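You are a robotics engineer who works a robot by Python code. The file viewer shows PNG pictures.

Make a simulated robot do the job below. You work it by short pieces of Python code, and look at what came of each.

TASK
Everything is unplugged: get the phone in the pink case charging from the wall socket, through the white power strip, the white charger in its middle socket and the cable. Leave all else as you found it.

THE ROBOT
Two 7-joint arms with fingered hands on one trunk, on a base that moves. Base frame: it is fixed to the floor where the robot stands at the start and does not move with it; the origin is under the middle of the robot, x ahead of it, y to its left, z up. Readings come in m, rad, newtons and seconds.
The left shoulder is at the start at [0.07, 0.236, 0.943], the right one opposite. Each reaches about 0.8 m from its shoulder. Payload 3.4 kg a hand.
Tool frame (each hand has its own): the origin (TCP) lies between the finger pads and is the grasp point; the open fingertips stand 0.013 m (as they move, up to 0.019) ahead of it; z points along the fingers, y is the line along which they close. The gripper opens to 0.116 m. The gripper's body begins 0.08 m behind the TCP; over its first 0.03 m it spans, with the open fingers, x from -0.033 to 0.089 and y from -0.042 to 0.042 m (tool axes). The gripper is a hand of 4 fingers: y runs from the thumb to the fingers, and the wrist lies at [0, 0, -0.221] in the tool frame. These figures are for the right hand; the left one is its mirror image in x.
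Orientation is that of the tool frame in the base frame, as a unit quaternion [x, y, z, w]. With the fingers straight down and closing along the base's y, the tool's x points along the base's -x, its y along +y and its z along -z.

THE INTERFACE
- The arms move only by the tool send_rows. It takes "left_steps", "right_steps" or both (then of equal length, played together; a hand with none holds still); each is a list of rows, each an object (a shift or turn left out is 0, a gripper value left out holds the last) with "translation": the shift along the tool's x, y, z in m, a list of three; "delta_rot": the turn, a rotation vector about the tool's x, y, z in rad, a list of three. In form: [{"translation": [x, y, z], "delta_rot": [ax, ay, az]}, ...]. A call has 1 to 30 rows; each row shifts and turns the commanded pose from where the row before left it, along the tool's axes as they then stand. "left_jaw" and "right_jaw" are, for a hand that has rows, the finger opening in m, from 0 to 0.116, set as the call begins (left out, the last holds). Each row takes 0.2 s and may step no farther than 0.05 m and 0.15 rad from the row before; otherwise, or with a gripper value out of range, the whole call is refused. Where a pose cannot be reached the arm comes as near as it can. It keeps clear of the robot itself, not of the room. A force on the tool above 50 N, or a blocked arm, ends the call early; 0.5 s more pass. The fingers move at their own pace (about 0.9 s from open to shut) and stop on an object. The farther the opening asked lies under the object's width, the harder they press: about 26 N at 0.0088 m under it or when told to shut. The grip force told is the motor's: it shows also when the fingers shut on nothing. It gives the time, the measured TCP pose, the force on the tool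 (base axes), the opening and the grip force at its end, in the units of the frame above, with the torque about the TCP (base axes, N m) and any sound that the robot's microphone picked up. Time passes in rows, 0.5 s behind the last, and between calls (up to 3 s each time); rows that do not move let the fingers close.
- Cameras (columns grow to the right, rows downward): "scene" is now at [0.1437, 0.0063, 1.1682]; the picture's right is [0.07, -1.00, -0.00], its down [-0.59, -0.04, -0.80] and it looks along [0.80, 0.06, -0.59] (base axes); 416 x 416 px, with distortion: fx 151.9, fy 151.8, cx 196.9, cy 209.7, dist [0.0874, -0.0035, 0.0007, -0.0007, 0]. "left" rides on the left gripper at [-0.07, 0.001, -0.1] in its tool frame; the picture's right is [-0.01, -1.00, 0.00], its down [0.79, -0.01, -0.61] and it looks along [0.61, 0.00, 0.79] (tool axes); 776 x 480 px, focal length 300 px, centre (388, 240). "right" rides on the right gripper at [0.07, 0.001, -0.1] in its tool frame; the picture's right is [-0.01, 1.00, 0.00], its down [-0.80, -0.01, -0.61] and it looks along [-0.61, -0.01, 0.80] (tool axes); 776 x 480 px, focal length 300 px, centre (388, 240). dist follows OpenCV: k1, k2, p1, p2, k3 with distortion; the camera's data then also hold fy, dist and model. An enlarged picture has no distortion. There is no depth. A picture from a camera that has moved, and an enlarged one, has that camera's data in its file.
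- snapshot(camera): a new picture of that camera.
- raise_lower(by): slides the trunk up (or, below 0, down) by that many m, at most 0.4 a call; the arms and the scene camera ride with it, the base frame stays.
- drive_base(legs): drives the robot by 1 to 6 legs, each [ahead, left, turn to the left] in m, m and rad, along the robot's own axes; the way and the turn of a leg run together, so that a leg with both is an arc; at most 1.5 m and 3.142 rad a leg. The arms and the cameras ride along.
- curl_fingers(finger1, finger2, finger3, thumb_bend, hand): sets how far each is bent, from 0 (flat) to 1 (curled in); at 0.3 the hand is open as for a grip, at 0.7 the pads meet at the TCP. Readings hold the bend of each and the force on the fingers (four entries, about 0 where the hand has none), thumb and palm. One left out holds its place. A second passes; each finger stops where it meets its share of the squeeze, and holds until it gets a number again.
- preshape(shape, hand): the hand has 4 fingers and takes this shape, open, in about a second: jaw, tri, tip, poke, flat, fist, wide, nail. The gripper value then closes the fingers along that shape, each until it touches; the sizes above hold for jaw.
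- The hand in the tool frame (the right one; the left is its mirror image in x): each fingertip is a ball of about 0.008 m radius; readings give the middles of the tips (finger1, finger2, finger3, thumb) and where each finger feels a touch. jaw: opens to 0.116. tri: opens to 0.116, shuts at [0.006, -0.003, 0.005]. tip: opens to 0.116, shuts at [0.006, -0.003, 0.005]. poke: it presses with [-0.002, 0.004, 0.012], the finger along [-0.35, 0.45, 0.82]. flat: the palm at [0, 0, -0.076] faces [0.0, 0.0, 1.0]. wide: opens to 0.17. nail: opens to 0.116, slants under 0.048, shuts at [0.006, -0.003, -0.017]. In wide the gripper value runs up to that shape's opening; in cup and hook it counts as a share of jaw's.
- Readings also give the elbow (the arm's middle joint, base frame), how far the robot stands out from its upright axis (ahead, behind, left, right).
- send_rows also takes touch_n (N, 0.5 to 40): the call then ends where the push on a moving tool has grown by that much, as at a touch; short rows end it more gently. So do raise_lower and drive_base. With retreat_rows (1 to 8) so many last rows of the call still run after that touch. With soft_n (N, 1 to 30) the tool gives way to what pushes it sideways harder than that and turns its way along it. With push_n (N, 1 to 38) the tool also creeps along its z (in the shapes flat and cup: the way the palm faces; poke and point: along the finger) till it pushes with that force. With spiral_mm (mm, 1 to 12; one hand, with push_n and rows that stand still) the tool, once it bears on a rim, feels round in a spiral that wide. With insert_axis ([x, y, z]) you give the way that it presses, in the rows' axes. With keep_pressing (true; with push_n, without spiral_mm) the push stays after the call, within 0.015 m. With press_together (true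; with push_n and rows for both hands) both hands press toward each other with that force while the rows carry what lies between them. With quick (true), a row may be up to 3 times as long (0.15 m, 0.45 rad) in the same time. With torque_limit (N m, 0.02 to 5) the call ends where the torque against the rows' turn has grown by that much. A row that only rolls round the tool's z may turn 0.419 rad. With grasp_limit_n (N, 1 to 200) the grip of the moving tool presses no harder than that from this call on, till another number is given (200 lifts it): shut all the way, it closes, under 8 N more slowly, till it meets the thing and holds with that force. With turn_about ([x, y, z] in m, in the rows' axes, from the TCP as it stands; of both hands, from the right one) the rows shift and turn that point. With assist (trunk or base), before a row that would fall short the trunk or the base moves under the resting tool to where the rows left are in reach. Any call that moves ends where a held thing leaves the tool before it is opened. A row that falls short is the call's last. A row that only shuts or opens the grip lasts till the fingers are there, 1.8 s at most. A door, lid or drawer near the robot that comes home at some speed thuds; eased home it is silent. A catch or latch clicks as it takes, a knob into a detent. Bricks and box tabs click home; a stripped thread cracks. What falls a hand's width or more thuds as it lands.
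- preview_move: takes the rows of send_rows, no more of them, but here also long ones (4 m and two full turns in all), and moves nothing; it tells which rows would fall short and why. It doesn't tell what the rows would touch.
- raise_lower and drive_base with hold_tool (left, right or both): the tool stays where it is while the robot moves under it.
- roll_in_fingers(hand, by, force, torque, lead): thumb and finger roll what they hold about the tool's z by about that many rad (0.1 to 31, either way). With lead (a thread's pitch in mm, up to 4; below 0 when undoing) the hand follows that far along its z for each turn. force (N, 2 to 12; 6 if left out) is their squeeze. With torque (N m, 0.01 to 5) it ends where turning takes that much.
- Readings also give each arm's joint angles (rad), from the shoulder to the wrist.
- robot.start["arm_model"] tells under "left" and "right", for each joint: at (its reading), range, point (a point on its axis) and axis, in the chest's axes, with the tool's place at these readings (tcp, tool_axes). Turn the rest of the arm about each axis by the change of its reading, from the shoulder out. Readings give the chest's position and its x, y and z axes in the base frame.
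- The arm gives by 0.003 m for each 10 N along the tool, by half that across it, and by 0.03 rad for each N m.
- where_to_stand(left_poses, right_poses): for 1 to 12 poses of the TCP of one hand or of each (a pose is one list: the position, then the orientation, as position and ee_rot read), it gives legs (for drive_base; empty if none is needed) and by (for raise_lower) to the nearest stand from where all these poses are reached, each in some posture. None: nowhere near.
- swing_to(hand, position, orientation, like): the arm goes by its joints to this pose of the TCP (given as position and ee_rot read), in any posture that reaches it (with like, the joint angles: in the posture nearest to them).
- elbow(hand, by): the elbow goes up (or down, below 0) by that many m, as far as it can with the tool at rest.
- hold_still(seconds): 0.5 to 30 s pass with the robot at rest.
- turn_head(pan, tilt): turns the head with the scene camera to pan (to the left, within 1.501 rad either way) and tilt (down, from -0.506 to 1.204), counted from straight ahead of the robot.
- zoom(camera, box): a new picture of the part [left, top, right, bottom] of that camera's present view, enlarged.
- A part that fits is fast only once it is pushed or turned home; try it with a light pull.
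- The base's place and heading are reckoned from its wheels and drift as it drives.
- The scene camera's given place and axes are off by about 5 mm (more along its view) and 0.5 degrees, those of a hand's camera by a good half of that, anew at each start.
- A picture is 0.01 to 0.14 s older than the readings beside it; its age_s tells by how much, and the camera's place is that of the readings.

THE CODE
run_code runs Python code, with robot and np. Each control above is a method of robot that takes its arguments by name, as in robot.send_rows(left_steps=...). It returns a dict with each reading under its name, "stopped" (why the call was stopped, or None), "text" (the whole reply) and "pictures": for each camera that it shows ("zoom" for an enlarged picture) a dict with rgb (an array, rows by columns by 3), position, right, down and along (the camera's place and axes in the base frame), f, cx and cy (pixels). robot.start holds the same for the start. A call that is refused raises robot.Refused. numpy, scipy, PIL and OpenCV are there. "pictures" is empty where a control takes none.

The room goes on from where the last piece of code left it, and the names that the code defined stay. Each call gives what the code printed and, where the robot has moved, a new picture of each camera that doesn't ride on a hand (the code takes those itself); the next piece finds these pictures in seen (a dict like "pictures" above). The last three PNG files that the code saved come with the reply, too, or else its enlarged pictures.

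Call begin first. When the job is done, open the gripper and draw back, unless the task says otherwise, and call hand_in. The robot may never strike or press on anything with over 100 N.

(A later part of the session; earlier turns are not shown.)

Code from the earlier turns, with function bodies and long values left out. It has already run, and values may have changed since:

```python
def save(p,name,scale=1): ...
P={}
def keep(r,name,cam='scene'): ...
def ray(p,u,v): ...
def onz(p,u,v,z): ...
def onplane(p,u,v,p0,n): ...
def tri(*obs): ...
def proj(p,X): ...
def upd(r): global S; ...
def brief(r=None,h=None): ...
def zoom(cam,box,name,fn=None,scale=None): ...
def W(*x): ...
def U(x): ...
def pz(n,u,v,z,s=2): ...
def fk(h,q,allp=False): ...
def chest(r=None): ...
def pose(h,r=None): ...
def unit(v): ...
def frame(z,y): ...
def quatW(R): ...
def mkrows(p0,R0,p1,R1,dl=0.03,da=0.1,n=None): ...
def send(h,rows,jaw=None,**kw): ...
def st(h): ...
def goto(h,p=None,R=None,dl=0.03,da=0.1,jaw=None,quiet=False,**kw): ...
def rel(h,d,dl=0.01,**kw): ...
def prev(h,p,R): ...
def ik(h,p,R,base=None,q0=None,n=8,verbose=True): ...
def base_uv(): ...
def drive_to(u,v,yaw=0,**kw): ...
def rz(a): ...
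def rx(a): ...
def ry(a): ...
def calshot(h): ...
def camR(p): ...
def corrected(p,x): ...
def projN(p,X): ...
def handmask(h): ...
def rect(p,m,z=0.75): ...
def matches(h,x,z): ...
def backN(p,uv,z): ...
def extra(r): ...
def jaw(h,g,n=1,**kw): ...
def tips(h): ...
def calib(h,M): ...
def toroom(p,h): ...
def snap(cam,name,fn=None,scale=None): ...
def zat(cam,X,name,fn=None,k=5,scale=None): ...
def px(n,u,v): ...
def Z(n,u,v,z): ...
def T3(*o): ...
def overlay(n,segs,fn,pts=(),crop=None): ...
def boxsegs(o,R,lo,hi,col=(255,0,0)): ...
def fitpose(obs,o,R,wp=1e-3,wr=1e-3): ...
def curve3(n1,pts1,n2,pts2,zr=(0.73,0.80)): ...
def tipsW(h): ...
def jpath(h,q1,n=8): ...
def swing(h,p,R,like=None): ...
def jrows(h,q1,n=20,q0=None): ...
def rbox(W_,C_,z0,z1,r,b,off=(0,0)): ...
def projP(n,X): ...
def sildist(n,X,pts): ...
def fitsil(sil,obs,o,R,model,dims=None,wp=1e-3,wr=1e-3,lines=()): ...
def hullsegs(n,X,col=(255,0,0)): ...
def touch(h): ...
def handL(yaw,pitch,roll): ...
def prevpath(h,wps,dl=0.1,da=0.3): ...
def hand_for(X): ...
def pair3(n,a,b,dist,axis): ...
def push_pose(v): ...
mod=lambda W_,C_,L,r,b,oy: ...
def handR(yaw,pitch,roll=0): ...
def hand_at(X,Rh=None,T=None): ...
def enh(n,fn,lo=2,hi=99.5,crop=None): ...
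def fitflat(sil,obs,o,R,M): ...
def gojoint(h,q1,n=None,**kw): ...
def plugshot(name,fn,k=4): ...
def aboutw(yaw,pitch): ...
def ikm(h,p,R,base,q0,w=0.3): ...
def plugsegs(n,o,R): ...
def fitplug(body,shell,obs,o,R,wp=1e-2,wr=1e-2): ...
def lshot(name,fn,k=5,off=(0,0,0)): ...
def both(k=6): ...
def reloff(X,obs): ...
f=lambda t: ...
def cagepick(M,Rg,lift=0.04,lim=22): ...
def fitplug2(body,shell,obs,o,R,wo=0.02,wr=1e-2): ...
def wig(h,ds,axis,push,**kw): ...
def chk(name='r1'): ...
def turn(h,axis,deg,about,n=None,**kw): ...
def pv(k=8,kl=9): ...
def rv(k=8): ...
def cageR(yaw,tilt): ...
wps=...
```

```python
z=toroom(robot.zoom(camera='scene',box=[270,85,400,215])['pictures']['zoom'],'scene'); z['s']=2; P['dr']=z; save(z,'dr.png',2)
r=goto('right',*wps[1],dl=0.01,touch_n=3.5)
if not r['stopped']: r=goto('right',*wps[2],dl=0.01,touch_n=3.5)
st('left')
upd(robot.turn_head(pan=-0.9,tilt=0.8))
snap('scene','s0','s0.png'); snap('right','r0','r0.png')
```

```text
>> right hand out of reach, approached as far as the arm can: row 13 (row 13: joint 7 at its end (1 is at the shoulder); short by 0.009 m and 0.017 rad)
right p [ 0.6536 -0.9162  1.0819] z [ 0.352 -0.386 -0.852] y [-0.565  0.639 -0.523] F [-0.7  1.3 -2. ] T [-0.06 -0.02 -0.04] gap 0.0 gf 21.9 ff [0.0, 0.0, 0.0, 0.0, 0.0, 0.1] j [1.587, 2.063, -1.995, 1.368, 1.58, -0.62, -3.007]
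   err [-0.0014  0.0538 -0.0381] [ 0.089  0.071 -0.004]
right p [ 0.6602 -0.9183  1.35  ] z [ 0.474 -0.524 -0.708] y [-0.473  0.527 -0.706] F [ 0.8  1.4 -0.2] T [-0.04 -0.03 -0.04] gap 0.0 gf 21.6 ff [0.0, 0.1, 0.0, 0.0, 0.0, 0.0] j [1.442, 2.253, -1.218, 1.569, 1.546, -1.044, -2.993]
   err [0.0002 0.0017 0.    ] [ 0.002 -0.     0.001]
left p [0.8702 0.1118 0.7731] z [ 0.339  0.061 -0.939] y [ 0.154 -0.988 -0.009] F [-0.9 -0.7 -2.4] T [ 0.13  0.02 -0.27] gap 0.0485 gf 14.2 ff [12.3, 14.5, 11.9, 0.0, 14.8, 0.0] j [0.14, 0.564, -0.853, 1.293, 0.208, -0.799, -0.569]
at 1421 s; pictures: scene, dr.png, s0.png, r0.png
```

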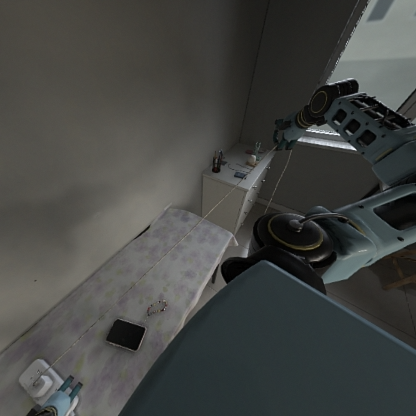

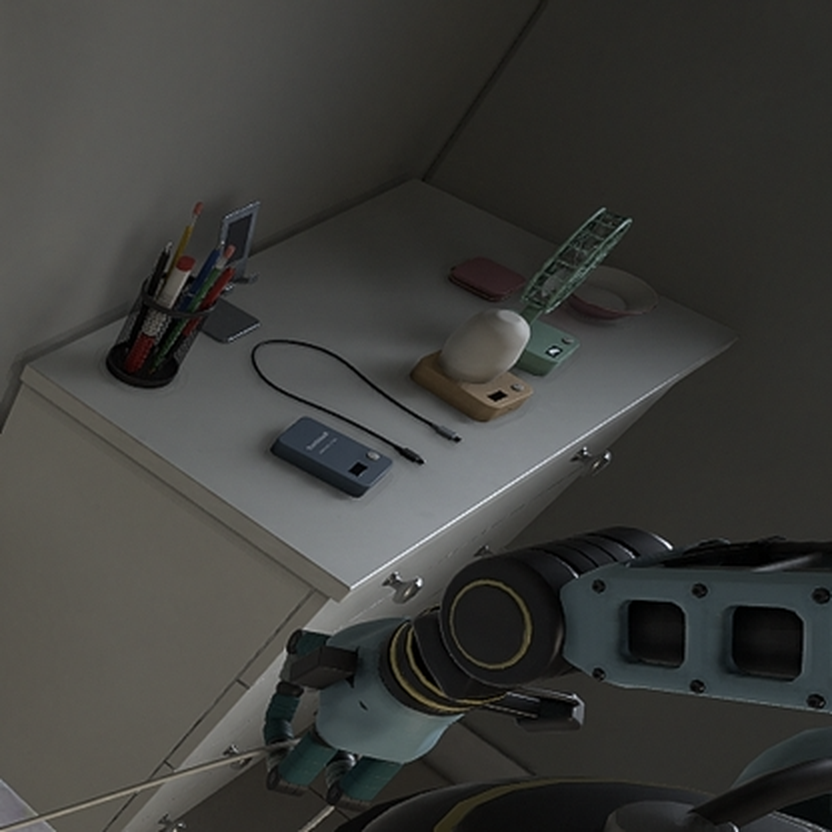

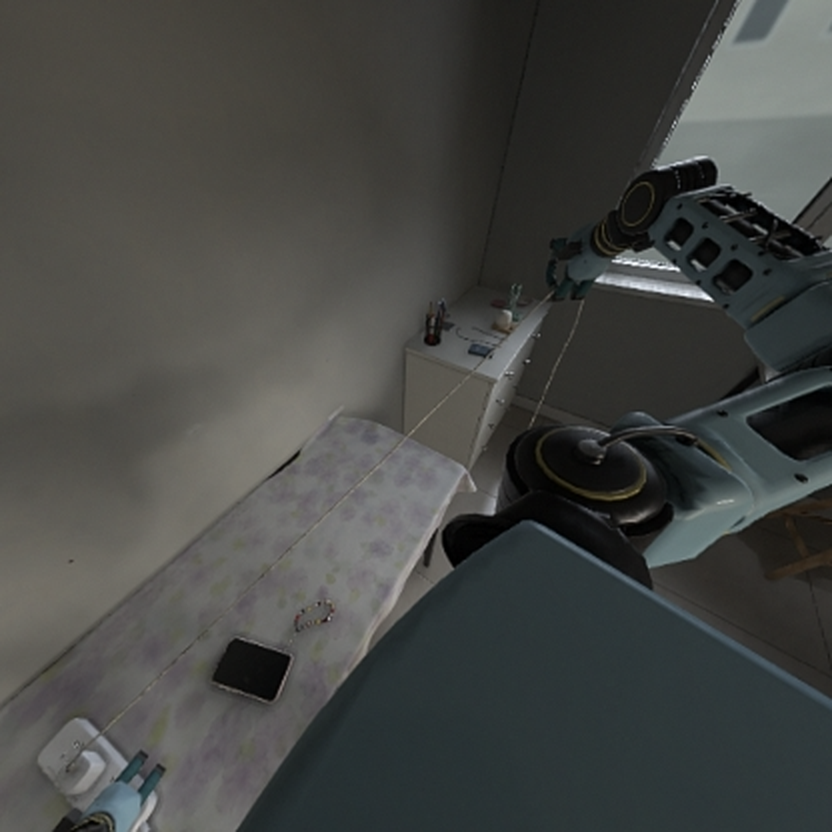

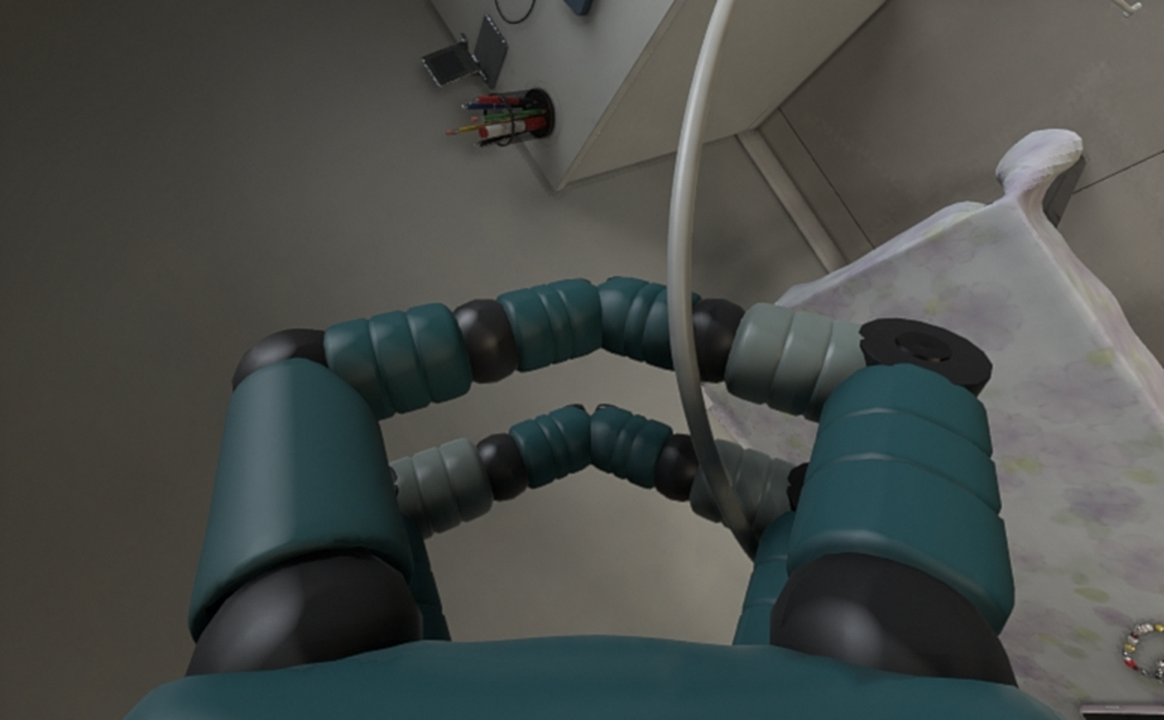

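```python
wp=((0.665,-0.86,1.52),cageR(38,-55))
prevpath('right',[wp])
r=goto('right',*wp,dl=0.01,touch_n=3.5); st('left')
upd(robot.hold_still(seconds=3))
snap('scene','s0','s0.png'); snap('right','r0','r0.png')
```

```text
2 every row is in reach
right p [ 0.6652 -0.8596  1.5217] z [ 0.504 -0.645 -0.574] y [-0.36   0.447 -0.818] F [ 0.   1.3 -2.1] T [-0.04  0.   -0.05] gap 0.0 gf 22.0 ff [0.0, 0.0, 0.1, 0.0, 0.0, 0.0] j [1.351, 2.241, -0.717, 1.684, 1.456, -1.326, -2.78]
   err [0.0002 0.0004 0.0017] [-0.003  0.006  0.005]
left p [0.87   0.1121 0.7731] z [ 0.339  0.063 -0.939] y [ 0.157 -0.988 -0.01 ] F [-0.7  0.2 -2.8] T [ 0.1   0.05 -0.24] gap 0.0485 gf 13.8 ff [12.4, 14.3, 12.0, 0.0, 14.7, 0.1] j [0.143, 0.553, -0.857, 1.271, 0.204, -0.785, -0.571]
at 1434 s; pictures: scene, s0.png, r0.png
```

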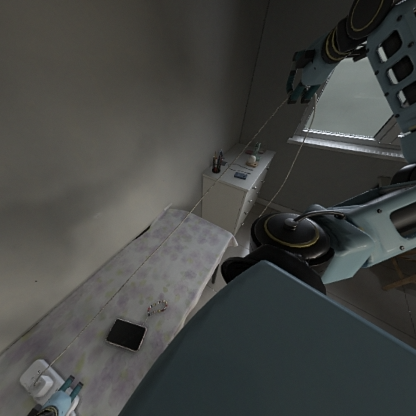

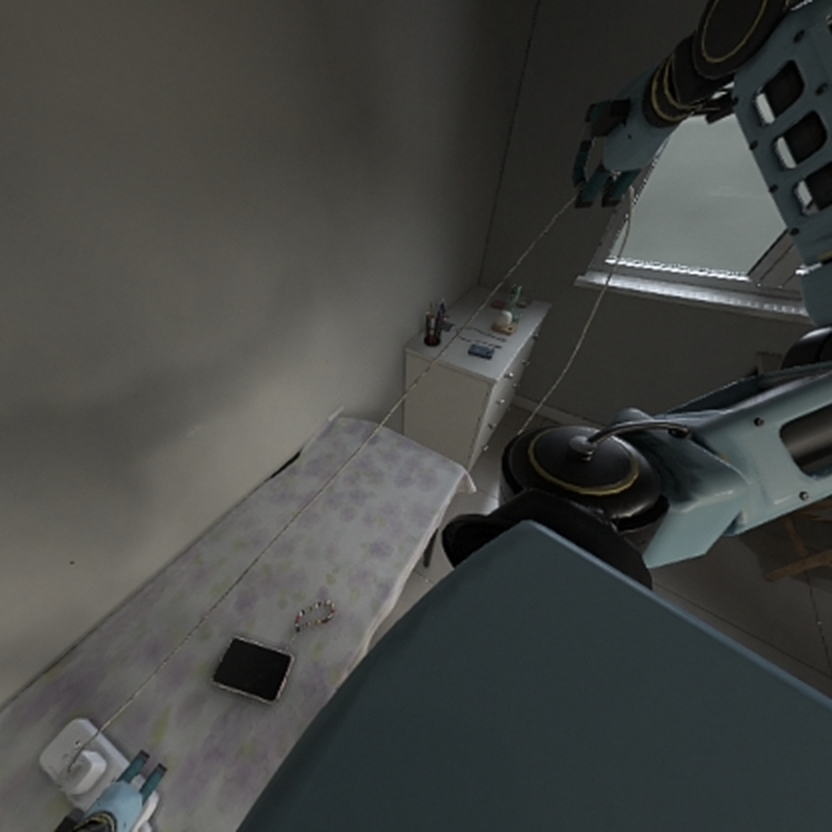

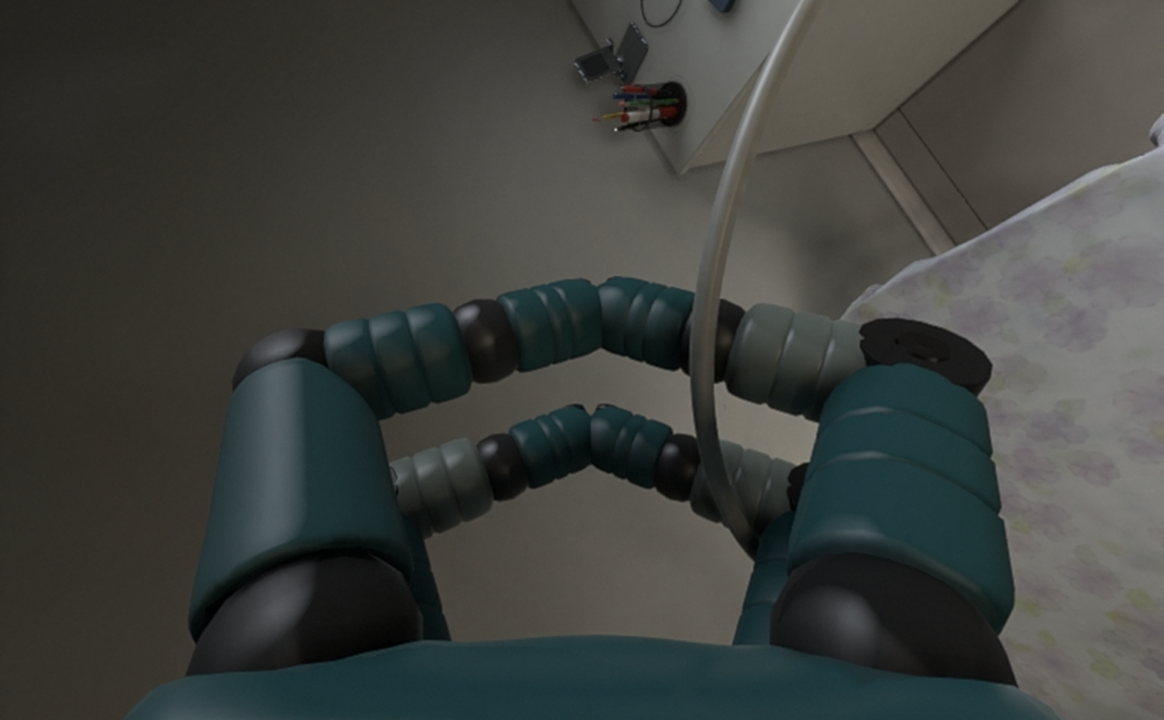

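```python
wp=((0.82,-0.90,1.53),cageR(38,-58))
prevpath('right',[wp])
r=goto('right',*wp,dl=0.01,touch_n=3.5); st('left')
upd(robot.hold_still(seconds=2))
snap('scene','s0','s0.png'); zat('scene',[0.76,-0.92,0.8],'sa','sa.png',k=4)
```

```text
2 every row is in reach
right p [ 0.8207 -0.9005  1.5293] z [ 0.52  -0.669 -0.531] y [-0.324  0.42  -0.848] F [ 1.2  1.6 -1.6] T [-0.04 -0.03 -0.06] gap 0.0 gf 21.9 ff [0.0, 0.0, 0.1, 0.0, 0.1, 0.0] j [0.613, 1.785, -0.016, 1.299, 1.131, -1.286, -2.698]
   err [ 0.0007 -0.0005 -0.0007] [ 0.002 -0.001 -0.004]
left p [0.8702 0.1119 0.7731] z [ 0.339  0.064 -0.939] y [ 0.159 -0.987 -0.01 ] F [-0.8 -0.5 -1.5] T [ 0.1   0.06 -0.18] gap 0.0488 gf 14.1 ff [12.8, 14.0, 12.2, 0.0, 14.7, 0.1] j [0.141, 0.555, -0.857, 1.274, 0.202, -0.787, -0.567]
at 1447 s; pictures: scene, s0.png, sa.png
```

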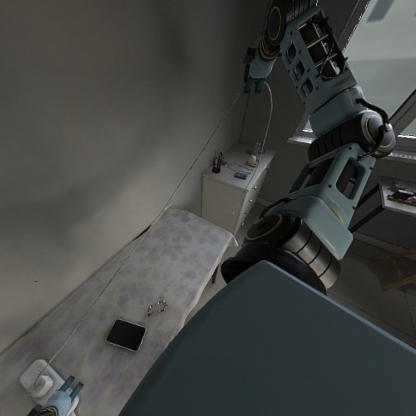

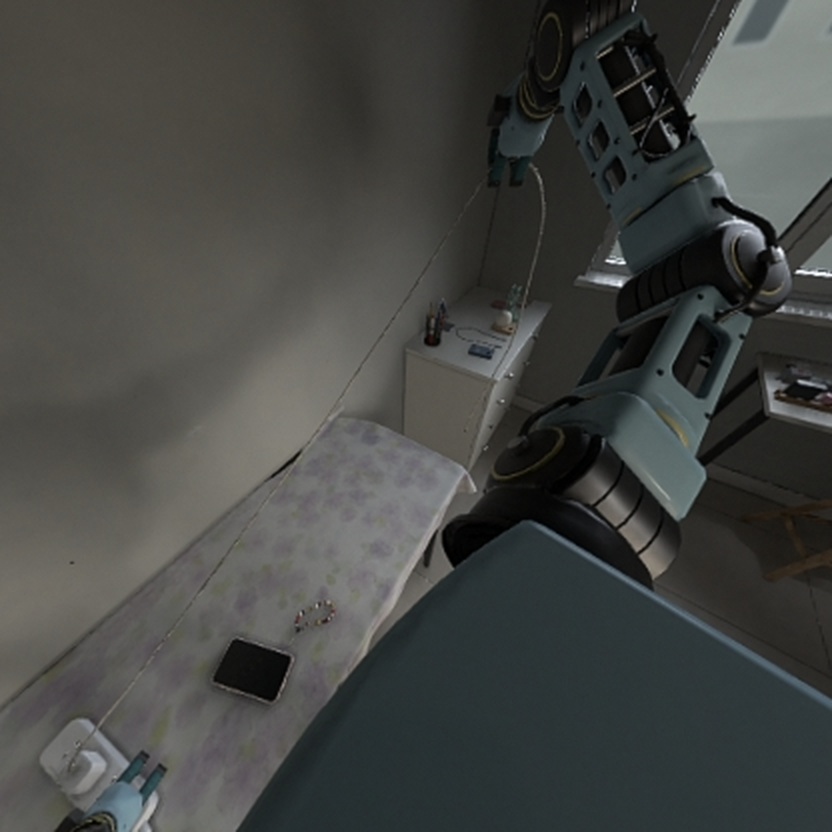

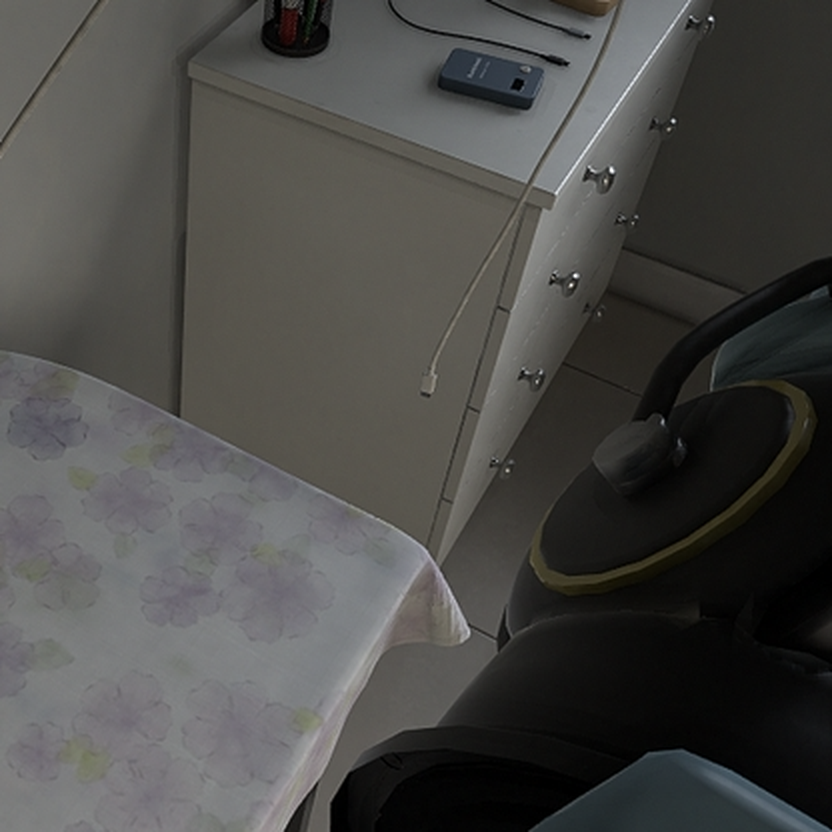

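```python
for z in (0.7,0.75,0.8,0.85,0.9,0.95): print(z,Z('sa',426,396,z).round(3))
for z in (1.2,1.25,1.3,1.35,1.4): print('mid',z,Z('s0',535,260,z).round(3))
print('table corner',Z('sa',425,548,0.751).round(3), Z('s0',345,418,0.751).round(3))
```

```text
0.7 [ 0.8   -1.035  0.7  ]
0.75 [ 0.786 -0.989  0.75 ]
0.8 [ 0.772 -0.944  0.8  ]
0.85 [ 0.759 -0.898  0.85 ]
0.9 [ 0.745 -0.852  0.9  ]
0.95 [ 0.731 -0.807  0.95 ]
mid 1.2 [ 0.843 -1.474  1.2  ]
mid 1.25 [ 0.808 -1.32   1.25 ]
mid 1.3 [ 0.772 -1.167  1.3  ]
mid 1.35 [ 0.737 -1.013  1.35 ]
mid 1.4 [ 0.701 -0.86   1.4  ]
table corner [ 0.708 -0.831  0.751] [ 1.203 -0.772  0.751]
at 1447 s; pictures: none, as the robot has not moved
```

```python
wps=[((0.88,-0.72,1.55),cageR(52,-60)),((0.90,-0.52,1.55),cageR(72,-65)),((0.90,-0.36,1.55),cageR(92,-70))]
for i in (1,2,3): prevpath('right',wps[:i])
r=goto('right',*wps[0],dl=0.01,touch_n=3.5)
snap('scene','s0','s0.png')
```

```text
2 every row is in reach
5 every row is in reach
7 every row is in reach
right p [ 0.878  -0.7204  1.5494] z [ 0.68  -0.539 -0.497] y [-0.395  0.302 -0.868] F [ 0.2 -0.1 -0.1] T [ 0.03 -0.03  0.  ] gap 0.0 gf 21.5 ff [0.1, 0.1, 0.1, 0.0, 0.1, 0.1] j [0.565, 1.819, 0.112, 1.784, 1.218, -1.41, -2.429]
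   err [-0.002  -0.0004 -0.0006] [-0.008  0.002 -0.002]
at 1458 s; pictures: scene, s0.png
```

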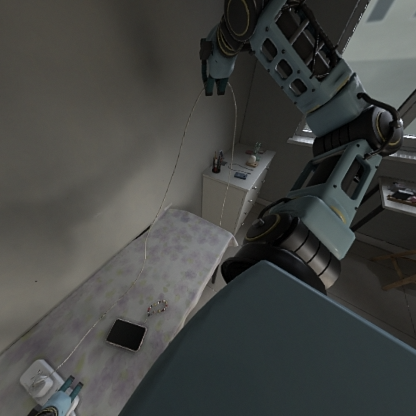

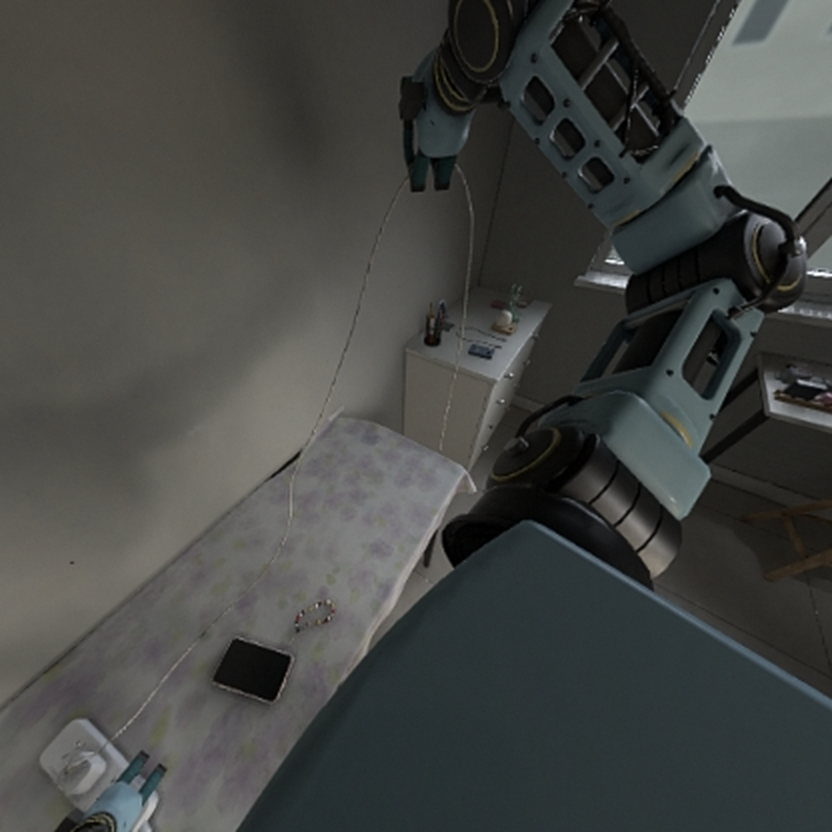

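```python
for yw in (45,55,65):
    wps=[((0.92,-0.55,1.55),cageR(55,-65)),((0.92,-0.38,1.55),cageR(yw,-70))]
    prevpath('right',wps)
upd(robot.turn_head(pan=-0.35,tilt=0.9))
r=goto('right',*wps[0],dl=0.01,touch_n=3.5)
snap('scene','s0','s0.png')
```

```text
4 every row is in reach
4 every row is in reach
4 every row is in reach
right p [ 0.92   -0.5494  1.5499] z [ 0.742 -0.519 -0.424] y [-0.346  0.246 -0.905] F [-0.1 -0.2 -0.7] T [-0.01 -0.    0.  ] gap 0.0 gf 21.8 ff [0.1, 0.0, 0.0, 0.0, 0.0, 0.1] j [0.157, 2.183, 0.431, 2.049, 1.333, -1.318, -1.881]
   err [ 0.      0.0006 -0.0001] [ 0.004 -0.    -0.001]
at 1471 s; pictures: scene, s0.png
```

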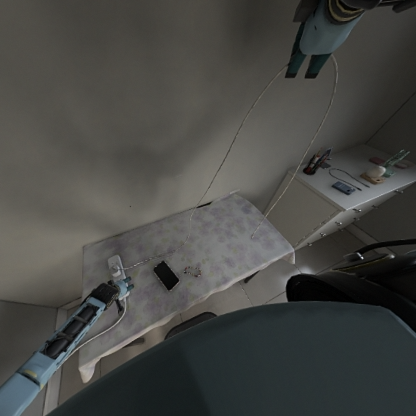

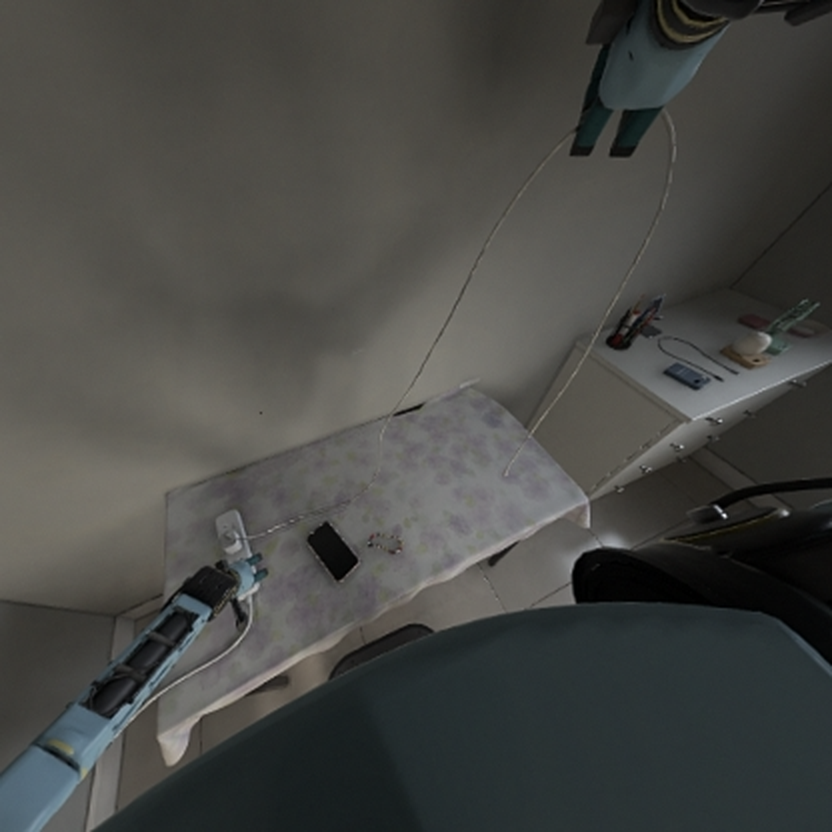

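```python
for z in (0.76,0.8,0.85,0.9): print(z,Z('s0',507,474,z).round(3))
r=goto('right',(0.94,-0.40,1.55),cageR(55,-68),dl=0.01,touch_n=3.5)
upd(robot.hold_still(seconds=2))
snap('scene','s0','s0.png'); zat('scene',[0.95,-0.25,0.76],'sa','sa.png',k=3)
```

```text
0.76 [ 0.858 -0.657  0.76 ]
0.8 [ 0.845 -0.633  0.8  ]
0.85 [ 0.828 -0.604  0.85 ]
0.9 [ 0.811 -0.575  0.9  ]
right p [ 0.9393 -0.3966  1.5498] z [ 0.759 -0.53  -0.378] y [-0.311  0.215 -0.926] F [ 0.2 -0.9 -0.8] T [ 0.01 -0.01 -0.04] gap 0.0 gf 22.4 ff [0.0, 0.0, 0.0, 0.0, 0.0, 0.1] j [-0.298, 2.47, 0.972, 2.009, 1.34, -1.569, -1.548]
   err [-0.0007  0.0034 -0.0002] [0.001 0.004 0.002]
at 1484 s; pictures: scene, s0.png, sa.png
```

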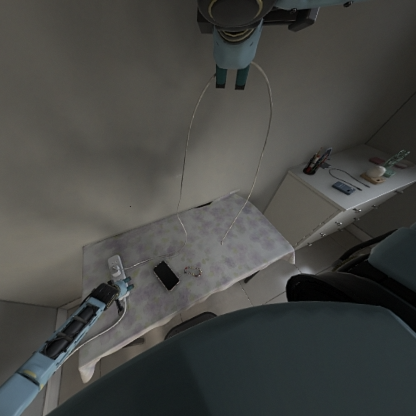

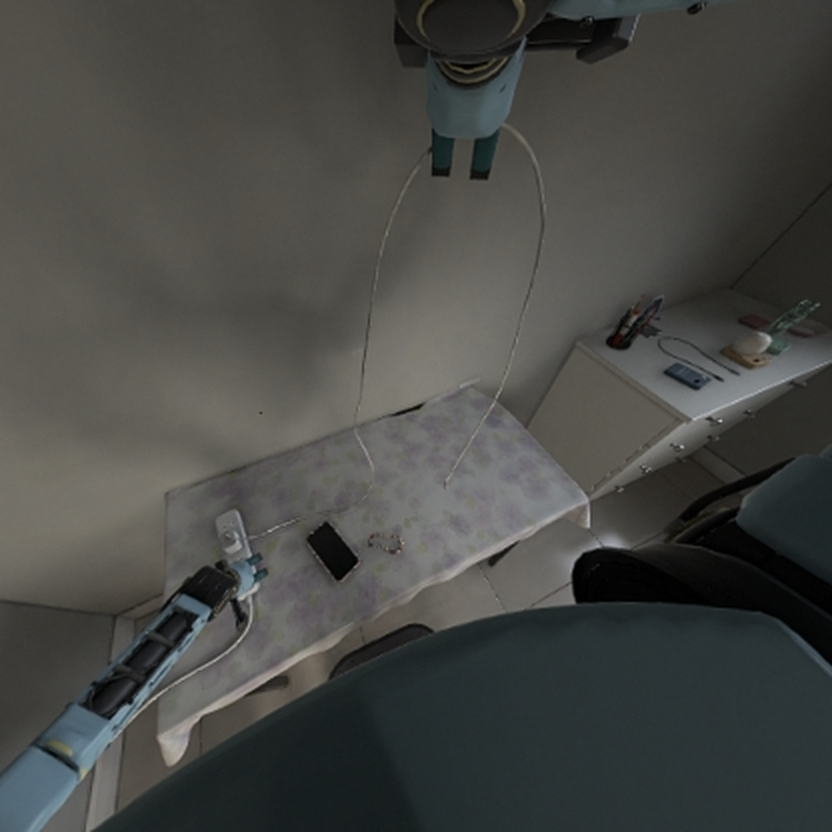

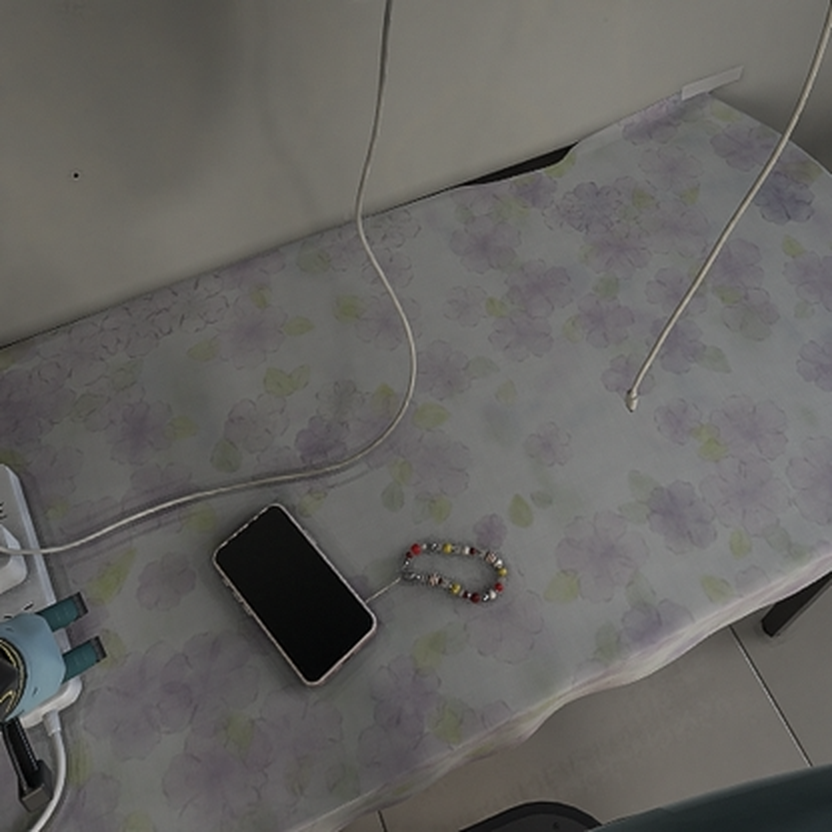

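```python
snap('left','l1')
jaw('left',0.07,6,grasp_limit_n=200); st('left')
upd(robot.hold_still(seconds=2))
snap('left','l0','l0.png')
print('LED',Z('l0',596,268,0.781))
```

```text
left p [0.8702 0.112  0.7752] z [ 0.339  0.063 -0.939] y [ 0.166 -0.986 -0.007] F [-0.2  1.   0.3] T [-0.02 -0.01 -0.02] gap 0.0688 gf 0.1 ff [0.0, 0.0, 0.0, 0.1, 1.7, 0.1] j [0.138, 0.557, -0.853, 1.279, 0.201, -0.789, -0.562]
LED [0.8364 0.1072 0.781 ]
at 1490 s; pictures: scene, l0.png
```

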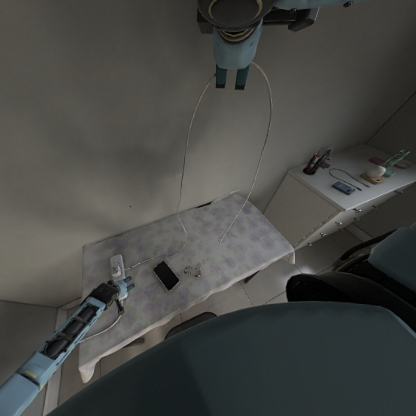

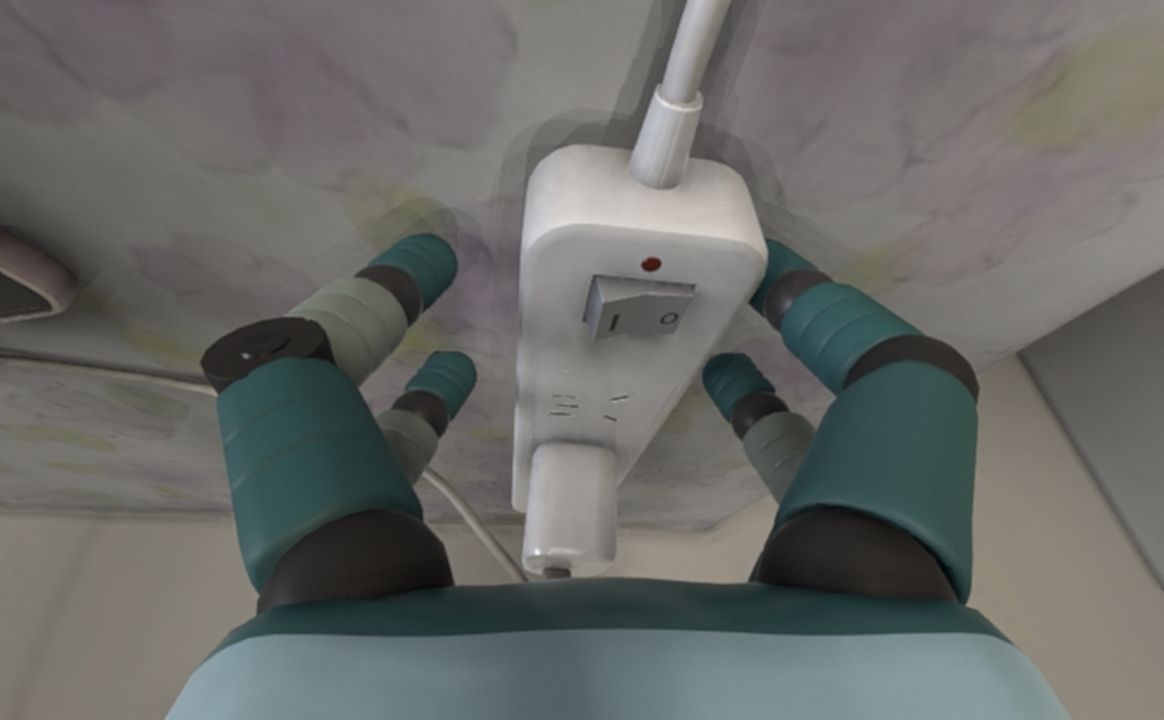

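```python
upd(robot.turn_head(pan=1.2,tilt=0.9)); snap('scene','s1','s1.png')
zat('scene',[0.66,0.52,0.65],'sa','sa.png',k=3)
```

```text
at 1495 s; pictures: scene, s1.png, sa.png
```

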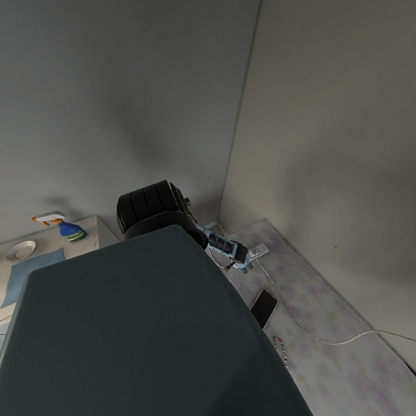

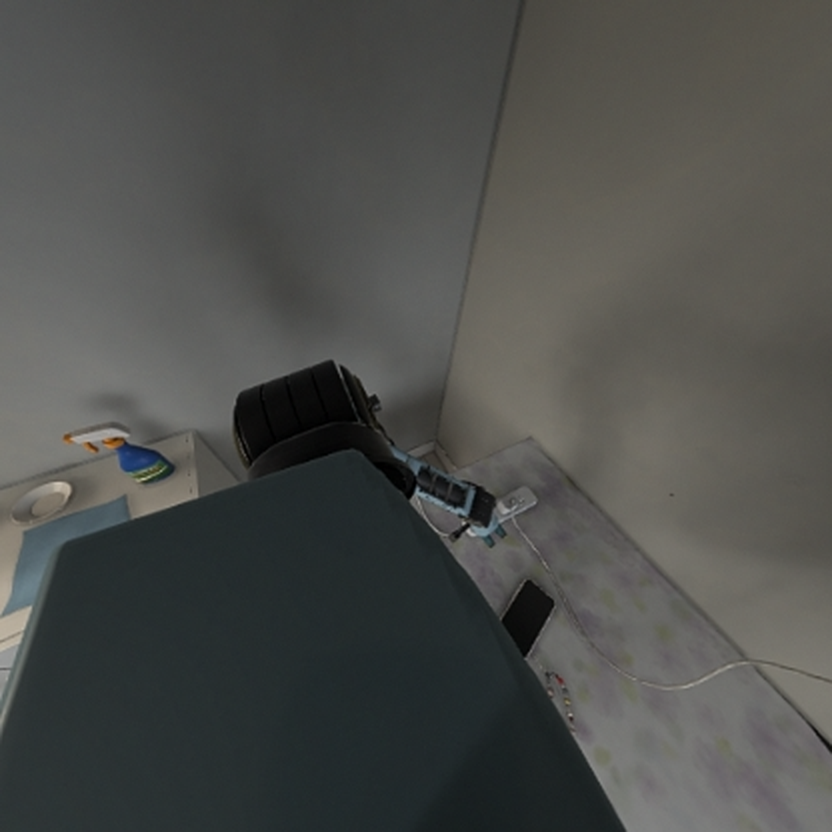

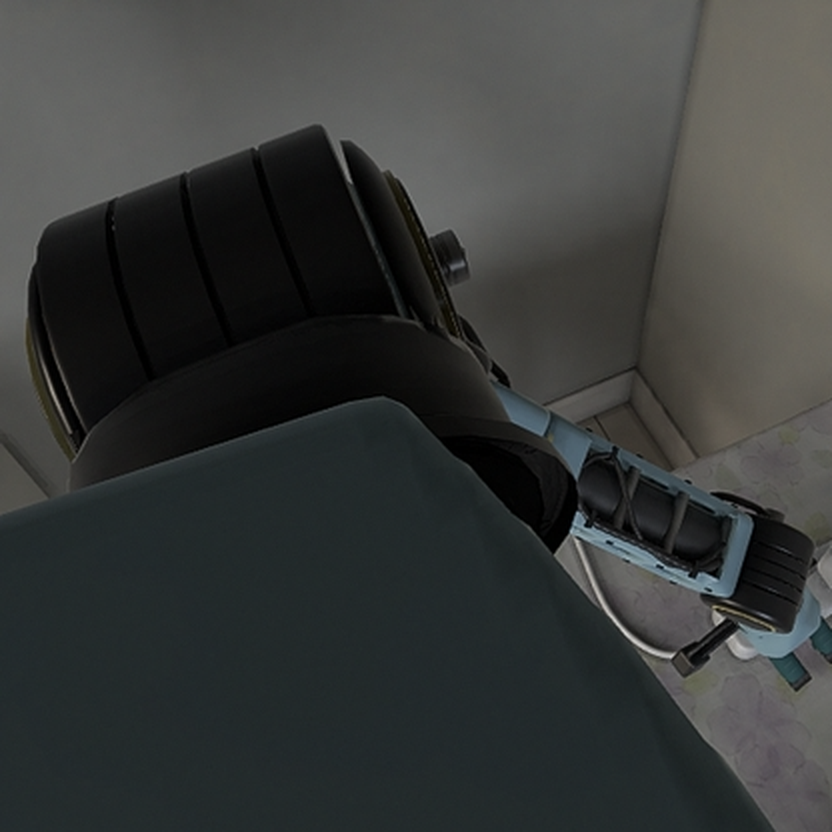

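```python
upd(robot.turn_head(pan=0.0,tilt=0.95))
jaw('left',0.04,6,grasp_limit_n=12); st('left')
p,R=pose('left')
goto('left',(0.862,0.168,p[2]-0.001),rz(-16)@R,dl=0.005,da=0.02)
r=upd(robot.hold_still(seconds=2)); st('left')
jaw('left',0.066,6,grasp_limit_n=200); st('left')
upd(robot.hold_still(seconds=3)); st('left')
snap('left','l0','l0.png'); snap('scene','s0','s0.png')
```

```text
left p [0.8703 0.1112 0.7749] z [ 0.34   0.058 -0.939] y [ 0.159 -0.987 -0.004] F [-0.3  0.1 -0.5] T [-0.03 -0.02 -0.11] gap 0.0526 gf 11.7 ff [8.5, 12.0, 10.2, 0.1, 11.4, 0.1] j [0.138, 0.559, -0.853, 1.279, 0.202, -0.787, -0.562]
left p [0.8613 0.1667 0.773 ] z [ 0.346 -0.034 -0.938] y [-0.115 -0.993 -0.006] F [ 0.1 -1.6  2.3] T [-0.1  -0.01 -0.05] gap 0.0523 gf 12.1 ff [9.7, 12.6, 10.2, 0.0, 10.7, 0.1] j [0.164, 0.759, -0.96, 1.278, 0.468, -0.56, -0.908]
   err [-0.0007 -0.0013 -0.0009] [ 0.002 -0.003  0.004]
left p [0.8611 0.1666 0.773 ] z [ 0.344 -0.034 -0.938] y [-0.113 -0.994 -0.005] F [ 0.5 -1.1  1.7] T [-0.06 -0.02 -0.05] gap 0.0524 gf 11.3 ff [9.6, 12.5, 10.2, 0.0, 10.8, 0.1] j [0.164, 0.757, -0.958, 1.278, 0.468, -0.562, -0.908]
left p [0.8603 0.1693 0.7727] z [ 0.346 -0.031 -0.938] y [-0.11  -0.994 -0.007] F [0.7 0.4 0.9] T [-0.01 -0.01  0.03] gap 0.0659 gf 0.1 ff [0.0, 0.0, 0.0, 0.1, 0.0, 0.1] j [0.164, 0.756, -0.958, 1.272, 0.463, -0.56, -0.906]
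left p [0.8603 0.1692 0.7727] z [ 0.346 -0.031 -0.938] y [-0.11  -0.994 -0.007] F [ 0.7  0.  -0.2] T [-0.03  0.01 -0.01] gap 0.0659 gf 0.2 ff [0.0, 0.0, 0.0, 0.0, 0.0, 0.1] j [0.164, 0.754, -0.958, 1.272, 0.463, -0.56, -0.906]
at 1513 s; pictures: scene, l0.png, s0.png
```

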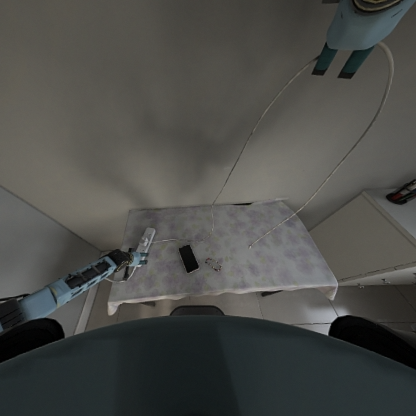

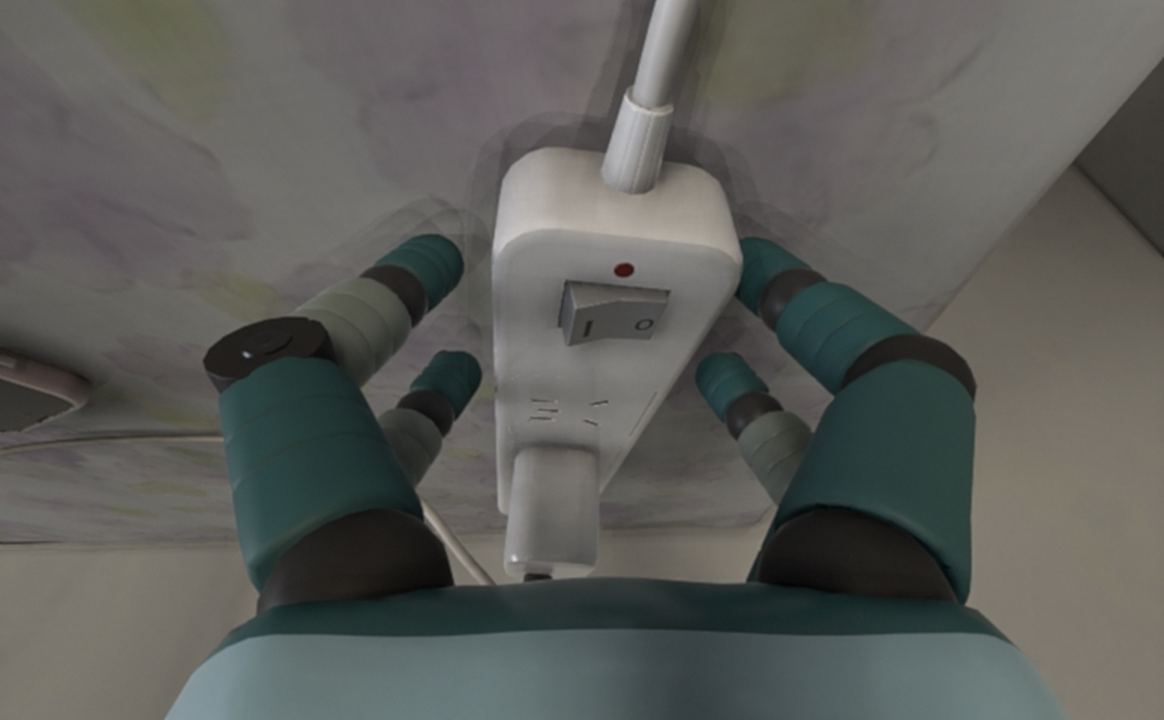

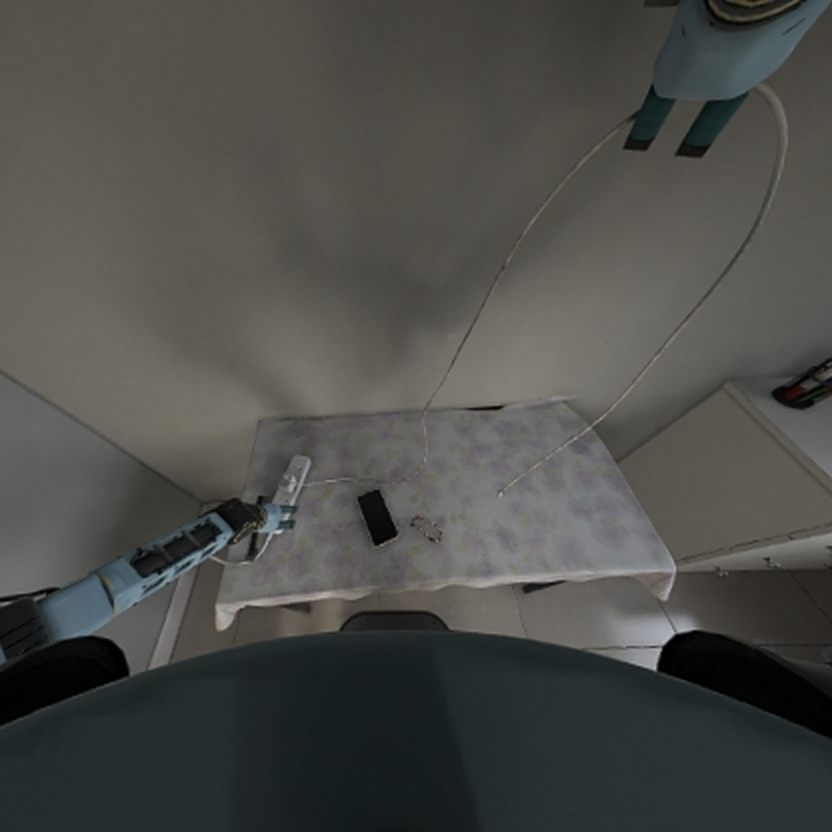

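```python
jaw('left',0.085,4)
p,R=pose('left')
goto('left',p+[-0.01,0,0.06],R,dl=0.01,touch_n=3,quiet=True)
goto('left',(0.80,0.2,0.98),R,dl=0.02,quiet=True)
wp=((0.72,0.28,0.98),handL(70,70,180)); prevpath('left',[wp])
goto('left',*wp,jaw=0.11)
snap('left','l0','l0.png'); snap('scene','s0','s0.png')
```

```text
5 every row is in reach
left p [0.7223 0.2786 0.9797] z [ 0.112  0.314 -0.943] y [ 0.941 -0.338 -0.001] F [ 0.  -0.1  0.8] T [0.   0.   0.03] gap 0.1095 gf 0.0 ff [0.0, 0.0, 0.0, 0.1, 0.1, 0.1] j [-0.068, 1.651, -0.876, 2.293, 0.581, -1.082, 0.827]
   err [ 0.0023 -0.0014 -0.0003] [-0.008  0.004  0.004]
at 1527 s; pictures: scene, l0.png, s0.png
```

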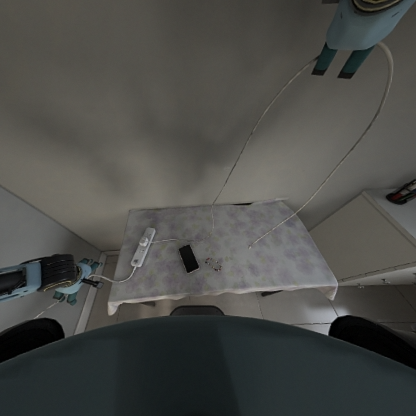

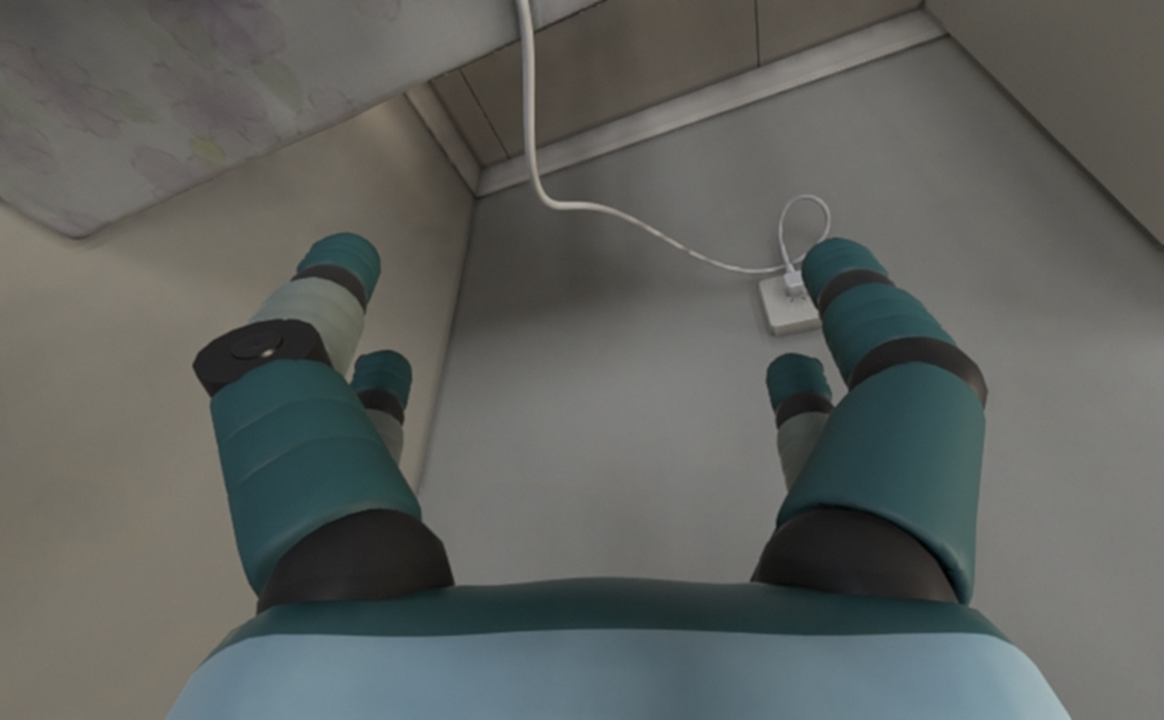

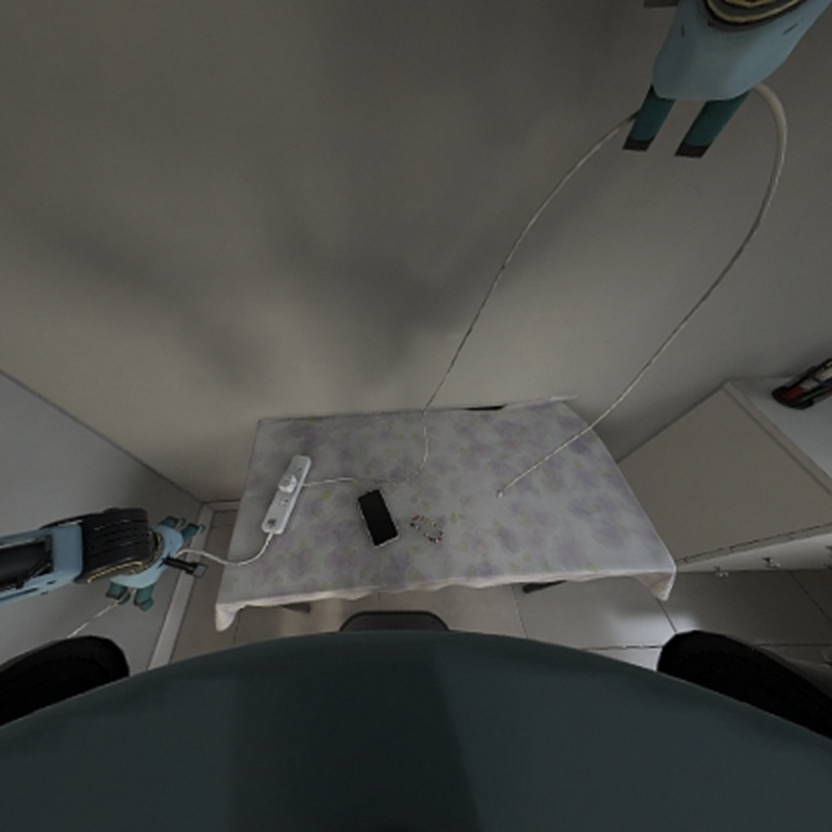

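```python
goto('left',(0.72,0.28,0.98),handL(85,70,180),quiet=True)
zat('left',[0.593,0.739,0.58],'la','la.png',k=5)
print('strip',Z('s0',271,524,0.783).round(3),Z('s0',303,458,0.781).round(3))
```

```text
strip [0.838 0.177 0.783] [1.03  0.122 0.781]
at 1530 s; pictures: scene, la.png
```

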